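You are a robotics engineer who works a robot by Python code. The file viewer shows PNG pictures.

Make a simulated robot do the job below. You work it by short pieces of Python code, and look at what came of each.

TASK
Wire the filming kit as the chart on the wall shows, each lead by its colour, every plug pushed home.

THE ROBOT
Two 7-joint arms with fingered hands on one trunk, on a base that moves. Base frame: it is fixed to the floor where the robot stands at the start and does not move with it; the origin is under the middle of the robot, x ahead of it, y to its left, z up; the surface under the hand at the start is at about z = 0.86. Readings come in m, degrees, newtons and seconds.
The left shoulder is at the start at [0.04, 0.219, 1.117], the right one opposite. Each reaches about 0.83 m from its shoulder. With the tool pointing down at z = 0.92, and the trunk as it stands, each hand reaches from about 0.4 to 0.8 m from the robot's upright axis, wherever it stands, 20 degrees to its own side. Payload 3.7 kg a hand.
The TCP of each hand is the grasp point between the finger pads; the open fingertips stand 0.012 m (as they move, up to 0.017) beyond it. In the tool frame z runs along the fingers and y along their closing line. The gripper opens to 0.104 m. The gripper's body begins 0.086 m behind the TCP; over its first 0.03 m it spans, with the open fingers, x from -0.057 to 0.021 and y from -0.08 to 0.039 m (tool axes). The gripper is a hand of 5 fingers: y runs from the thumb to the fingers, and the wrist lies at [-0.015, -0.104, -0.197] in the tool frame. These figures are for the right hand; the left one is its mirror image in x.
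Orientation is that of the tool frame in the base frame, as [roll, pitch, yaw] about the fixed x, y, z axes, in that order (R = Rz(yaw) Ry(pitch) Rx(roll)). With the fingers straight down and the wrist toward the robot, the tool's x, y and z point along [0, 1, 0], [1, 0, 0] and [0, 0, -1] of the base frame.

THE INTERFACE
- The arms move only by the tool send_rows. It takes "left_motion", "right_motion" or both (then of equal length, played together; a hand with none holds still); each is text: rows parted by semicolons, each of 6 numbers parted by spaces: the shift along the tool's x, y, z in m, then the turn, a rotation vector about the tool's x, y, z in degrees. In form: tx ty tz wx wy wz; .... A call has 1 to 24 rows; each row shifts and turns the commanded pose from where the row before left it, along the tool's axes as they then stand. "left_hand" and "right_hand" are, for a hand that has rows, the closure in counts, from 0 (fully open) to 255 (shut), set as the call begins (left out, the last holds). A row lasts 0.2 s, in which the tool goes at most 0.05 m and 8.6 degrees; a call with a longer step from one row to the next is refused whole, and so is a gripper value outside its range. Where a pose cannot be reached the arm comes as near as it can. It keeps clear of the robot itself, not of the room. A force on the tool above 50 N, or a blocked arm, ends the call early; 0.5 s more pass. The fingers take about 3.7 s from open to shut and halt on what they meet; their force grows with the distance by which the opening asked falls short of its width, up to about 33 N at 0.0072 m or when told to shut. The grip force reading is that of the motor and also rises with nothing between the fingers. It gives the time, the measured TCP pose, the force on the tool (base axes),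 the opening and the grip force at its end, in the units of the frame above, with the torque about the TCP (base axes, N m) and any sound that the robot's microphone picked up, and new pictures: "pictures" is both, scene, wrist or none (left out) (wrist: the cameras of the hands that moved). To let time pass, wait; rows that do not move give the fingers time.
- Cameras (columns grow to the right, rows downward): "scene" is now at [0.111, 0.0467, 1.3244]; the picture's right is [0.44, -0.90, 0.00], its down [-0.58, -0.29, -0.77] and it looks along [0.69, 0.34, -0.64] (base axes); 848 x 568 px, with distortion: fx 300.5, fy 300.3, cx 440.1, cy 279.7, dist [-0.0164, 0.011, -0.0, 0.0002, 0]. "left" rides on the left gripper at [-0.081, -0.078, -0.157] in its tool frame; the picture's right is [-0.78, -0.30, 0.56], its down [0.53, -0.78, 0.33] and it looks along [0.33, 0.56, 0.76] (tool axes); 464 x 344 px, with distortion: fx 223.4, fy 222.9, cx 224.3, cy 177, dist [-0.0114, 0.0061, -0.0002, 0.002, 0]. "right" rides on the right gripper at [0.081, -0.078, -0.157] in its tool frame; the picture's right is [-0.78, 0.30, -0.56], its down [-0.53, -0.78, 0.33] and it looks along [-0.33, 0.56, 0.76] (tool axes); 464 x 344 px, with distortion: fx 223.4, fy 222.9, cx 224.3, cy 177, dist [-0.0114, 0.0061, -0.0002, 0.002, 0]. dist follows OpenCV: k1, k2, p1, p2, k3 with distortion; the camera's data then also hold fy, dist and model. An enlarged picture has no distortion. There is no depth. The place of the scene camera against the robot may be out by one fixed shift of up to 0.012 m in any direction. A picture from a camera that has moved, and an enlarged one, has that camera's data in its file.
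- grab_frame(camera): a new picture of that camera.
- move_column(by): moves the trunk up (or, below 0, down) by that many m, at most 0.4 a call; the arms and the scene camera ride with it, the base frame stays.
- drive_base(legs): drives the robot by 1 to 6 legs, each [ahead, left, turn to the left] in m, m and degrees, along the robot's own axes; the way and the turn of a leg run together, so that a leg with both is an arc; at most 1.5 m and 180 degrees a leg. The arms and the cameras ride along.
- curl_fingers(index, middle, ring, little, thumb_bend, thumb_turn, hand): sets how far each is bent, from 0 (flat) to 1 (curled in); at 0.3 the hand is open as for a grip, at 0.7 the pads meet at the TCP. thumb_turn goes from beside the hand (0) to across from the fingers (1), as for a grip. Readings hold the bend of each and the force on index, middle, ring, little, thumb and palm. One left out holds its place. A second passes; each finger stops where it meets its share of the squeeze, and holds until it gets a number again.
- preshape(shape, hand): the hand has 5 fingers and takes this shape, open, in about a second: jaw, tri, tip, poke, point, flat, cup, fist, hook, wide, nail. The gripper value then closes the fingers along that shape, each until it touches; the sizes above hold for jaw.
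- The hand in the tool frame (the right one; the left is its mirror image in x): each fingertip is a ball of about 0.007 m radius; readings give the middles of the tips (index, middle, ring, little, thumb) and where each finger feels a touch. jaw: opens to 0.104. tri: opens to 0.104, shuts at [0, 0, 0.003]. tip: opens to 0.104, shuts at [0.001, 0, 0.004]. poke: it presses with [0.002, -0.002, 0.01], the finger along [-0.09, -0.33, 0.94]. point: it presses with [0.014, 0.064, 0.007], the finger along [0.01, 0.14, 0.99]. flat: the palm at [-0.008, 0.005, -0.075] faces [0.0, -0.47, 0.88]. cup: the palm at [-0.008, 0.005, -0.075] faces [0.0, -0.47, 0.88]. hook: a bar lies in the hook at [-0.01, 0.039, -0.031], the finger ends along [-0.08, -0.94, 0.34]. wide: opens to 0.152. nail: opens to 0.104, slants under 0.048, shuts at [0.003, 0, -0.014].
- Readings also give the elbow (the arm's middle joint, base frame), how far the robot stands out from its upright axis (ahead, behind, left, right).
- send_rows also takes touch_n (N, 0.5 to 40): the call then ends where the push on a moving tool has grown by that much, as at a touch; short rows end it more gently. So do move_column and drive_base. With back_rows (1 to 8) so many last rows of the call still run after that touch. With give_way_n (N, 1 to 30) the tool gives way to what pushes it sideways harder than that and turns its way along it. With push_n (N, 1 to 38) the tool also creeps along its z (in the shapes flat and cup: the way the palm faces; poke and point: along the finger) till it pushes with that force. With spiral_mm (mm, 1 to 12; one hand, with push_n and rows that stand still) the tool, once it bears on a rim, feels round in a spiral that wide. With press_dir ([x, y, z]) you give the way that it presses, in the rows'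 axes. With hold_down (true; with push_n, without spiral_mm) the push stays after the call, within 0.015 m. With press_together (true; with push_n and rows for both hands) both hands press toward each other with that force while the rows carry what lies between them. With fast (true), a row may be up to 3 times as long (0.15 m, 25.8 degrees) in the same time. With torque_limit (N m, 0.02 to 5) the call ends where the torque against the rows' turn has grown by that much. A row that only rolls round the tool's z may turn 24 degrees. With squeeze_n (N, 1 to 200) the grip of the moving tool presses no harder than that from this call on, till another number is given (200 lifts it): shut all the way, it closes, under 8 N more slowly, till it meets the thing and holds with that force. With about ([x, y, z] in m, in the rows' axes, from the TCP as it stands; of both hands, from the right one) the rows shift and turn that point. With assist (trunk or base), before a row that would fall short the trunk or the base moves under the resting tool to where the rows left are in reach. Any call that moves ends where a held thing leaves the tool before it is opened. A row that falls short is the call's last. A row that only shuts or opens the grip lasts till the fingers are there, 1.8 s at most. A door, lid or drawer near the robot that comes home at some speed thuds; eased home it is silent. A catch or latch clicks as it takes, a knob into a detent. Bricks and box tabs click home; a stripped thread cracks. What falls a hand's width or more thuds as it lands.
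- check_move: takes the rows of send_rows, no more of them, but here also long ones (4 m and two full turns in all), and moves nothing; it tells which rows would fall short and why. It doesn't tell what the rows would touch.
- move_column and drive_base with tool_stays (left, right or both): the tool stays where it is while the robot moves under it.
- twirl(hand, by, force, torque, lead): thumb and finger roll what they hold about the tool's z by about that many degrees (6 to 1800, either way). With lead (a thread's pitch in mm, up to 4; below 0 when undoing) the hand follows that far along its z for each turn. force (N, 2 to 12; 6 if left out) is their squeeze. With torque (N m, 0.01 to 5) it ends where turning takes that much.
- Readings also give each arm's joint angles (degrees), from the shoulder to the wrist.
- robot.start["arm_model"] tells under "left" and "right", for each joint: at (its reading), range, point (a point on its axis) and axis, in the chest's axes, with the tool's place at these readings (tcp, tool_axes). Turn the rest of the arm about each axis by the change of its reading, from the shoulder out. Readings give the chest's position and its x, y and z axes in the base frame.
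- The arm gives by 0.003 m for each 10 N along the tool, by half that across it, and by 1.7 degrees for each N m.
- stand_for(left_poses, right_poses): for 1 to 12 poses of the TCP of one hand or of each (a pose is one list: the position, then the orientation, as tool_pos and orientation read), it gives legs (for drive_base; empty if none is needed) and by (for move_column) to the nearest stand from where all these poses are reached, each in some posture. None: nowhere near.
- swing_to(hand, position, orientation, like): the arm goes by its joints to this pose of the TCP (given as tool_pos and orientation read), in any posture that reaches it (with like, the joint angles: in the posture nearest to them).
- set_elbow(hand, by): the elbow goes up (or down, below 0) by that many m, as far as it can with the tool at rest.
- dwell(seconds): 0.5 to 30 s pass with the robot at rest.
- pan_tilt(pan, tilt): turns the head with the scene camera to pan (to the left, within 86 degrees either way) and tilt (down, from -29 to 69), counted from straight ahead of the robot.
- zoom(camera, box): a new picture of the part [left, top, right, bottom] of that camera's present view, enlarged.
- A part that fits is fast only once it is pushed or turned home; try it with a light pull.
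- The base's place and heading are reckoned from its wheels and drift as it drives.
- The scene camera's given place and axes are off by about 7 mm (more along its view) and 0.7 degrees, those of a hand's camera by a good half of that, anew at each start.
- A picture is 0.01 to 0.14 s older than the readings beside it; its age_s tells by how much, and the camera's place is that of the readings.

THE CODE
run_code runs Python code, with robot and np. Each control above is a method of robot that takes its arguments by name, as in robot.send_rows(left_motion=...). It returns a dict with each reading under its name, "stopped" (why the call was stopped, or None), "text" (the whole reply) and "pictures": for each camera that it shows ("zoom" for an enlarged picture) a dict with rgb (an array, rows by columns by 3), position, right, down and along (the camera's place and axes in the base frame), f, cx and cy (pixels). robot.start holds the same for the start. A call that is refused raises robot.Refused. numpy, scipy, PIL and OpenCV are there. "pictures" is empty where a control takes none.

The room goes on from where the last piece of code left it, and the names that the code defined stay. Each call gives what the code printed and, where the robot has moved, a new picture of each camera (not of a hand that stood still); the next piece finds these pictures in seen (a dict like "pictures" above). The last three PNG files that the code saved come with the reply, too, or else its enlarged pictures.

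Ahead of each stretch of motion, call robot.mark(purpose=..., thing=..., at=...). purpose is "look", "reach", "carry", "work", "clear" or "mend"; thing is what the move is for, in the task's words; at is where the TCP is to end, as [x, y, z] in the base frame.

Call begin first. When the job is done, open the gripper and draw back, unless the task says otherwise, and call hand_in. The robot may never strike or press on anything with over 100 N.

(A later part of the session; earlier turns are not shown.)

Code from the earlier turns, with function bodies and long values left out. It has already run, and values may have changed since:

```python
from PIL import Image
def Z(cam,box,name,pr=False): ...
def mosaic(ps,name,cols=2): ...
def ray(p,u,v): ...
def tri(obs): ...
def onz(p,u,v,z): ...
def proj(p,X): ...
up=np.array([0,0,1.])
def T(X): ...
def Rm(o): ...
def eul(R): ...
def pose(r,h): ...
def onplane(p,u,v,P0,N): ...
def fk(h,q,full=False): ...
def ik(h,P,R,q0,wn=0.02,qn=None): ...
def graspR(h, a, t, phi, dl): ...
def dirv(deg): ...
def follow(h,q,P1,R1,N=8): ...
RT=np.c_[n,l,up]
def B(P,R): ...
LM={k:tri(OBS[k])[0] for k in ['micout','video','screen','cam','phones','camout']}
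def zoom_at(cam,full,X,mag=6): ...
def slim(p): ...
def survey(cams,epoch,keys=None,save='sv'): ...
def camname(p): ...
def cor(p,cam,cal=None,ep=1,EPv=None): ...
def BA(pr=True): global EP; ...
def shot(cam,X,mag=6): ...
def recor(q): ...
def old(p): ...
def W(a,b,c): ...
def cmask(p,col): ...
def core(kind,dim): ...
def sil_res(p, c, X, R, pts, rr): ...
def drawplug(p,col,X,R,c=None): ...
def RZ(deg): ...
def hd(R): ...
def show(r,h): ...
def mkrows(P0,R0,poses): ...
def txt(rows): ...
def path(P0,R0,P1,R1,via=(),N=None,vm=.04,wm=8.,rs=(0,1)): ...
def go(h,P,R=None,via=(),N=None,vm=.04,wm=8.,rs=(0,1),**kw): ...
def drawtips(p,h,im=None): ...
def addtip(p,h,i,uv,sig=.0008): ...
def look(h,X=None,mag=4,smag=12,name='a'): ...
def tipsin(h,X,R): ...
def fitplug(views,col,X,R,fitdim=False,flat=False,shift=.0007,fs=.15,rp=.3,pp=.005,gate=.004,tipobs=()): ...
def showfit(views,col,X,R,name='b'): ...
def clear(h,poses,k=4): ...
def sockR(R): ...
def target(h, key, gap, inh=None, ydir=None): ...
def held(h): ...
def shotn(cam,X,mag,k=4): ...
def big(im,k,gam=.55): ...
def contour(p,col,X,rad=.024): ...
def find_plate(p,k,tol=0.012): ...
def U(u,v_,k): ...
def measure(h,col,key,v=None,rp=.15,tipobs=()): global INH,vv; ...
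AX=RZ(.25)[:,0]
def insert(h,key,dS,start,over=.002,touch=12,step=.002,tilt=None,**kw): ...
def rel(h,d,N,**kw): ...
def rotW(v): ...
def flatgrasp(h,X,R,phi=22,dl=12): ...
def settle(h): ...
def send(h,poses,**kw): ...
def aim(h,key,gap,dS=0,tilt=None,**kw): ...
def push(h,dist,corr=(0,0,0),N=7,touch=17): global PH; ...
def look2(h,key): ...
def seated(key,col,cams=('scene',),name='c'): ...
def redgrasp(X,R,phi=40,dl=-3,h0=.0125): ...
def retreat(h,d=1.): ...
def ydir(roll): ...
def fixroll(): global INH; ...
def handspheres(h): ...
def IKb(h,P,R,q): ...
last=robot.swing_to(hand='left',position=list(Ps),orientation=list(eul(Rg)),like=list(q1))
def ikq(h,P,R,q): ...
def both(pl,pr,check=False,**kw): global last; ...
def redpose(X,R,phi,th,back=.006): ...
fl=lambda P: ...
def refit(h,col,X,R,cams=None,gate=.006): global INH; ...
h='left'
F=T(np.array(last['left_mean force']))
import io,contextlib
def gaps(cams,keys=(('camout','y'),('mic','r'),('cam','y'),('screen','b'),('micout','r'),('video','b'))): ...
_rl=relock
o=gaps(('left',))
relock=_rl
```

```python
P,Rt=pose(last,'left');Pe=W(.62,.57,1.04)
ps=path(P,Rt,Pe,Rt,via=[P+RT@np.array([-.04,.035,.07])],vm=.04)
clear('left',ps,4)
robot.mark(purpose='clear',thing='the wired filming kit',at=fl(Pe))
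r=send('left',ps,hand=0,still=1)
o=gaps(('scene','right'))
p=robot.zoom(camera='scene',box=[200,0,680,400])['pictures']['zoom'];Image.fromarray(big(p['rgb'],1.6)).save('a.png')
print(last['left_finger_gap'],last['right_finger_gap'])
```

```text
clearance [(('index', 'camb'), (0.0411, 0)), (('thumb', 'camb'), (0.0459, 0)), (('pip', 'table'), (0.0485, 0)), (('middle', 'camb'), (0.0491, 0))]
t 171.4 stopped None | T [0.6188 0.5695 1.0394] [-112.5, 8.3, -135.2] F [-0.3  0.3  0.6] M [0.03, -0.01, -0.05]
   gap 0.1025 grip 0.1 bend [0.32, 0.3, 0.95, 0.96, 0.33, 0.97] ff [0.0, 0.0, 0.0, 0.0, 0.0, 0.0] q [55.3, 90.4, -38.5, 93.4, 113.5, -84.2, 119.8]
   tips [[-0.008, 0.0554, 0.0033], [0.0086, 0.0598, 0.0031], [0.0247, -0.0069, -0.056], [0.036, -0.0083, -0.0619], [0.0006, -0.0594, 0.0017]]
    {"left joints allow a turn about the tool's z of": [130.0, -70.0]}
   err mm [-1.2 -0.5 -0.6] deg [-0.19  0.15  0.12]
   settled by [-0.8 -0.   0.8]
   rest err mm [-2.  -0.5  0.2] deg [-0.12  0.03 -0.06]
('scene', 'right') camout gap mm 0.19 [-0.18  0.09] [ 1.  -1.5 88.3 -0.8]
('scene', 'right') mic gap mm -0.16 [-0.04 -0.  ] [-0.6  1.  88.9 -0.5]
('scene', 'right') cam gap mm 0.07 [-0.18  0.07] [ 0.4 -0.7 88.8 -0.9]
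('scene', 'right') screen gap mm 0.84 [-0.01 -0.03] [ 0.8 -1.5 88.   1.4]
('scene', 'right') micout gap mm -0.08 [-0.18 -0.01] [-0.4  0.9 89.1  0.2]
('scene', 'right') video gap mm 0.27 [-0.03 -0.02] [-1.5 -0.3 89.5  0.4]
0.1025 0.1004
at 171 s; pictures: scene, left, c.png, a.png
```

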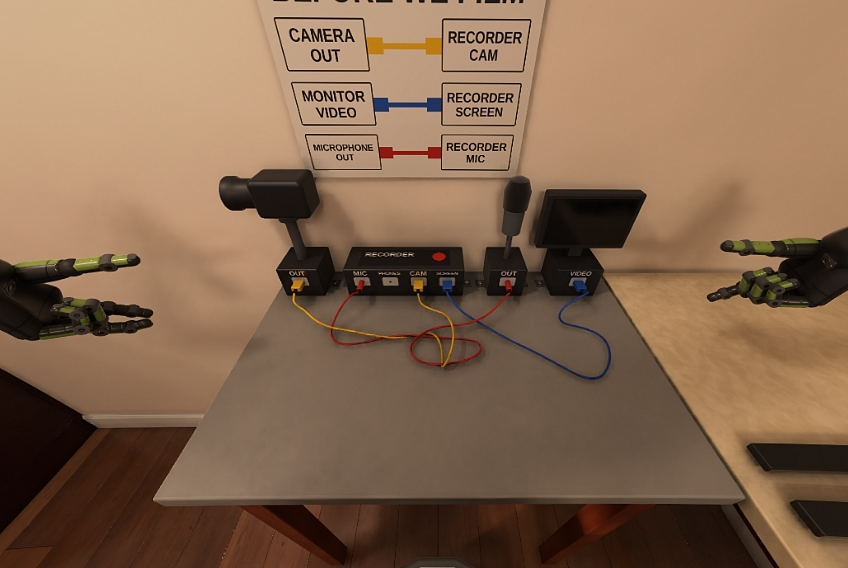

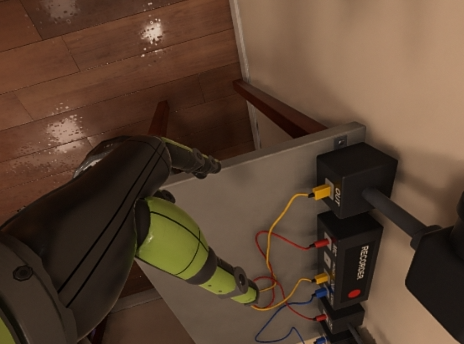

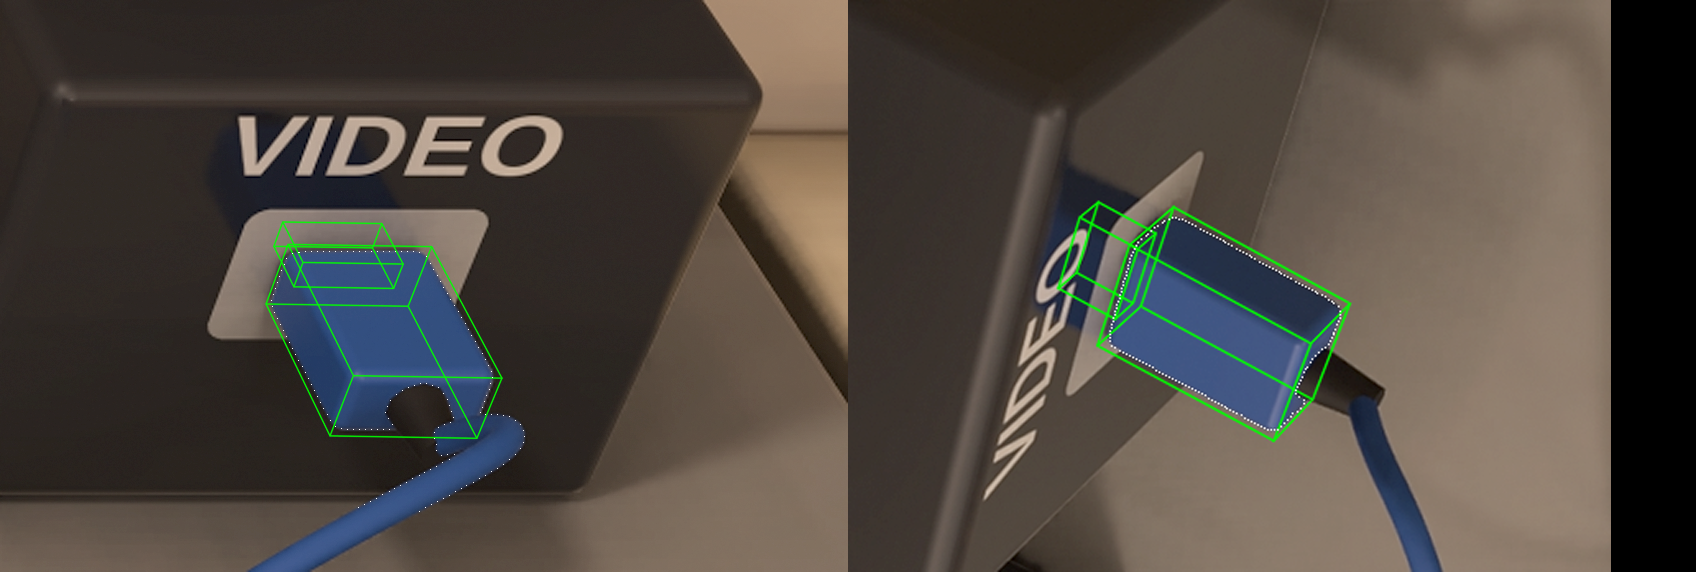

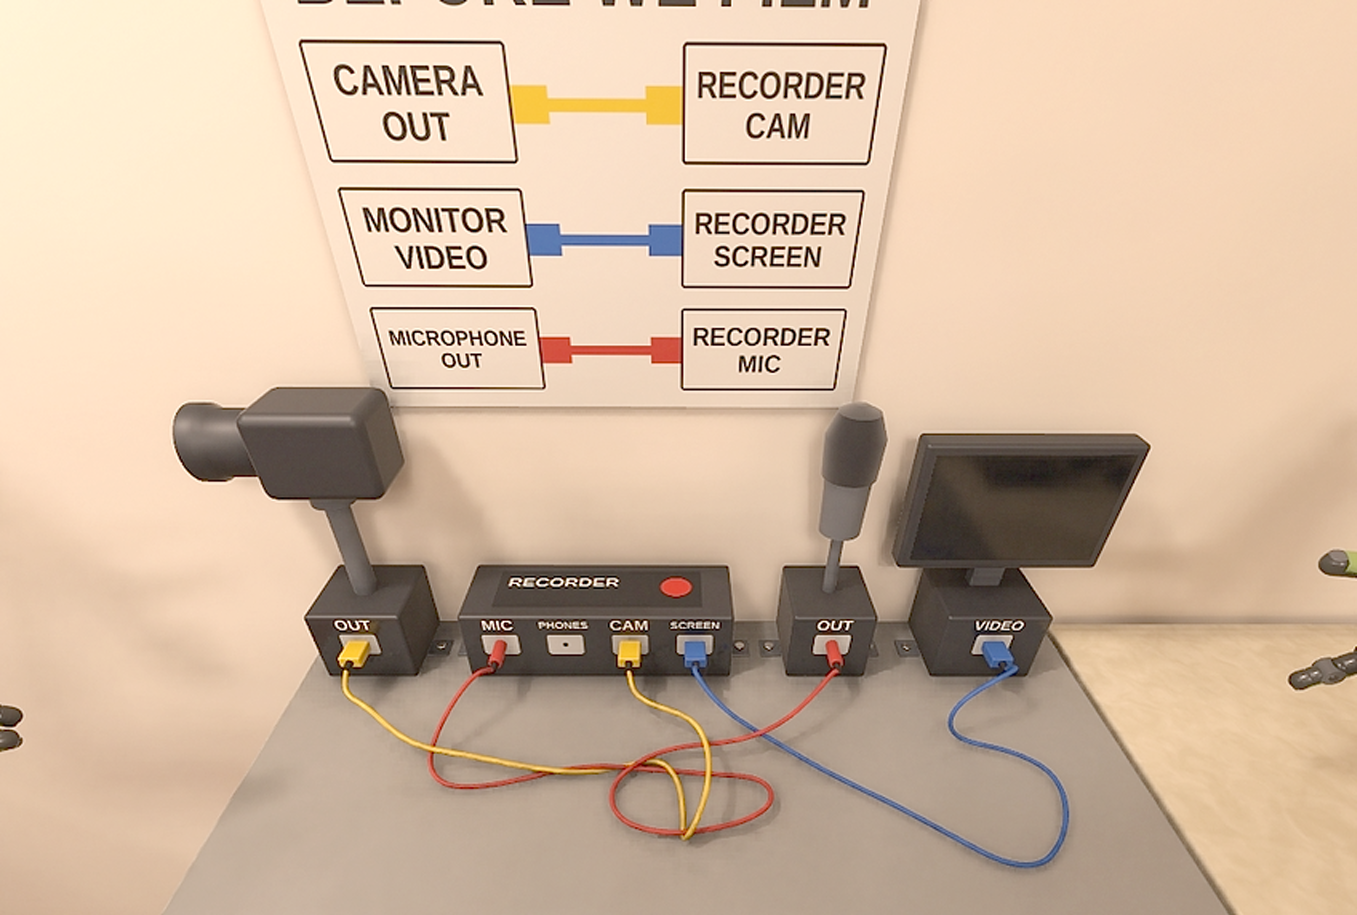

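Request:
hand_in()

```text
Handed in.
```

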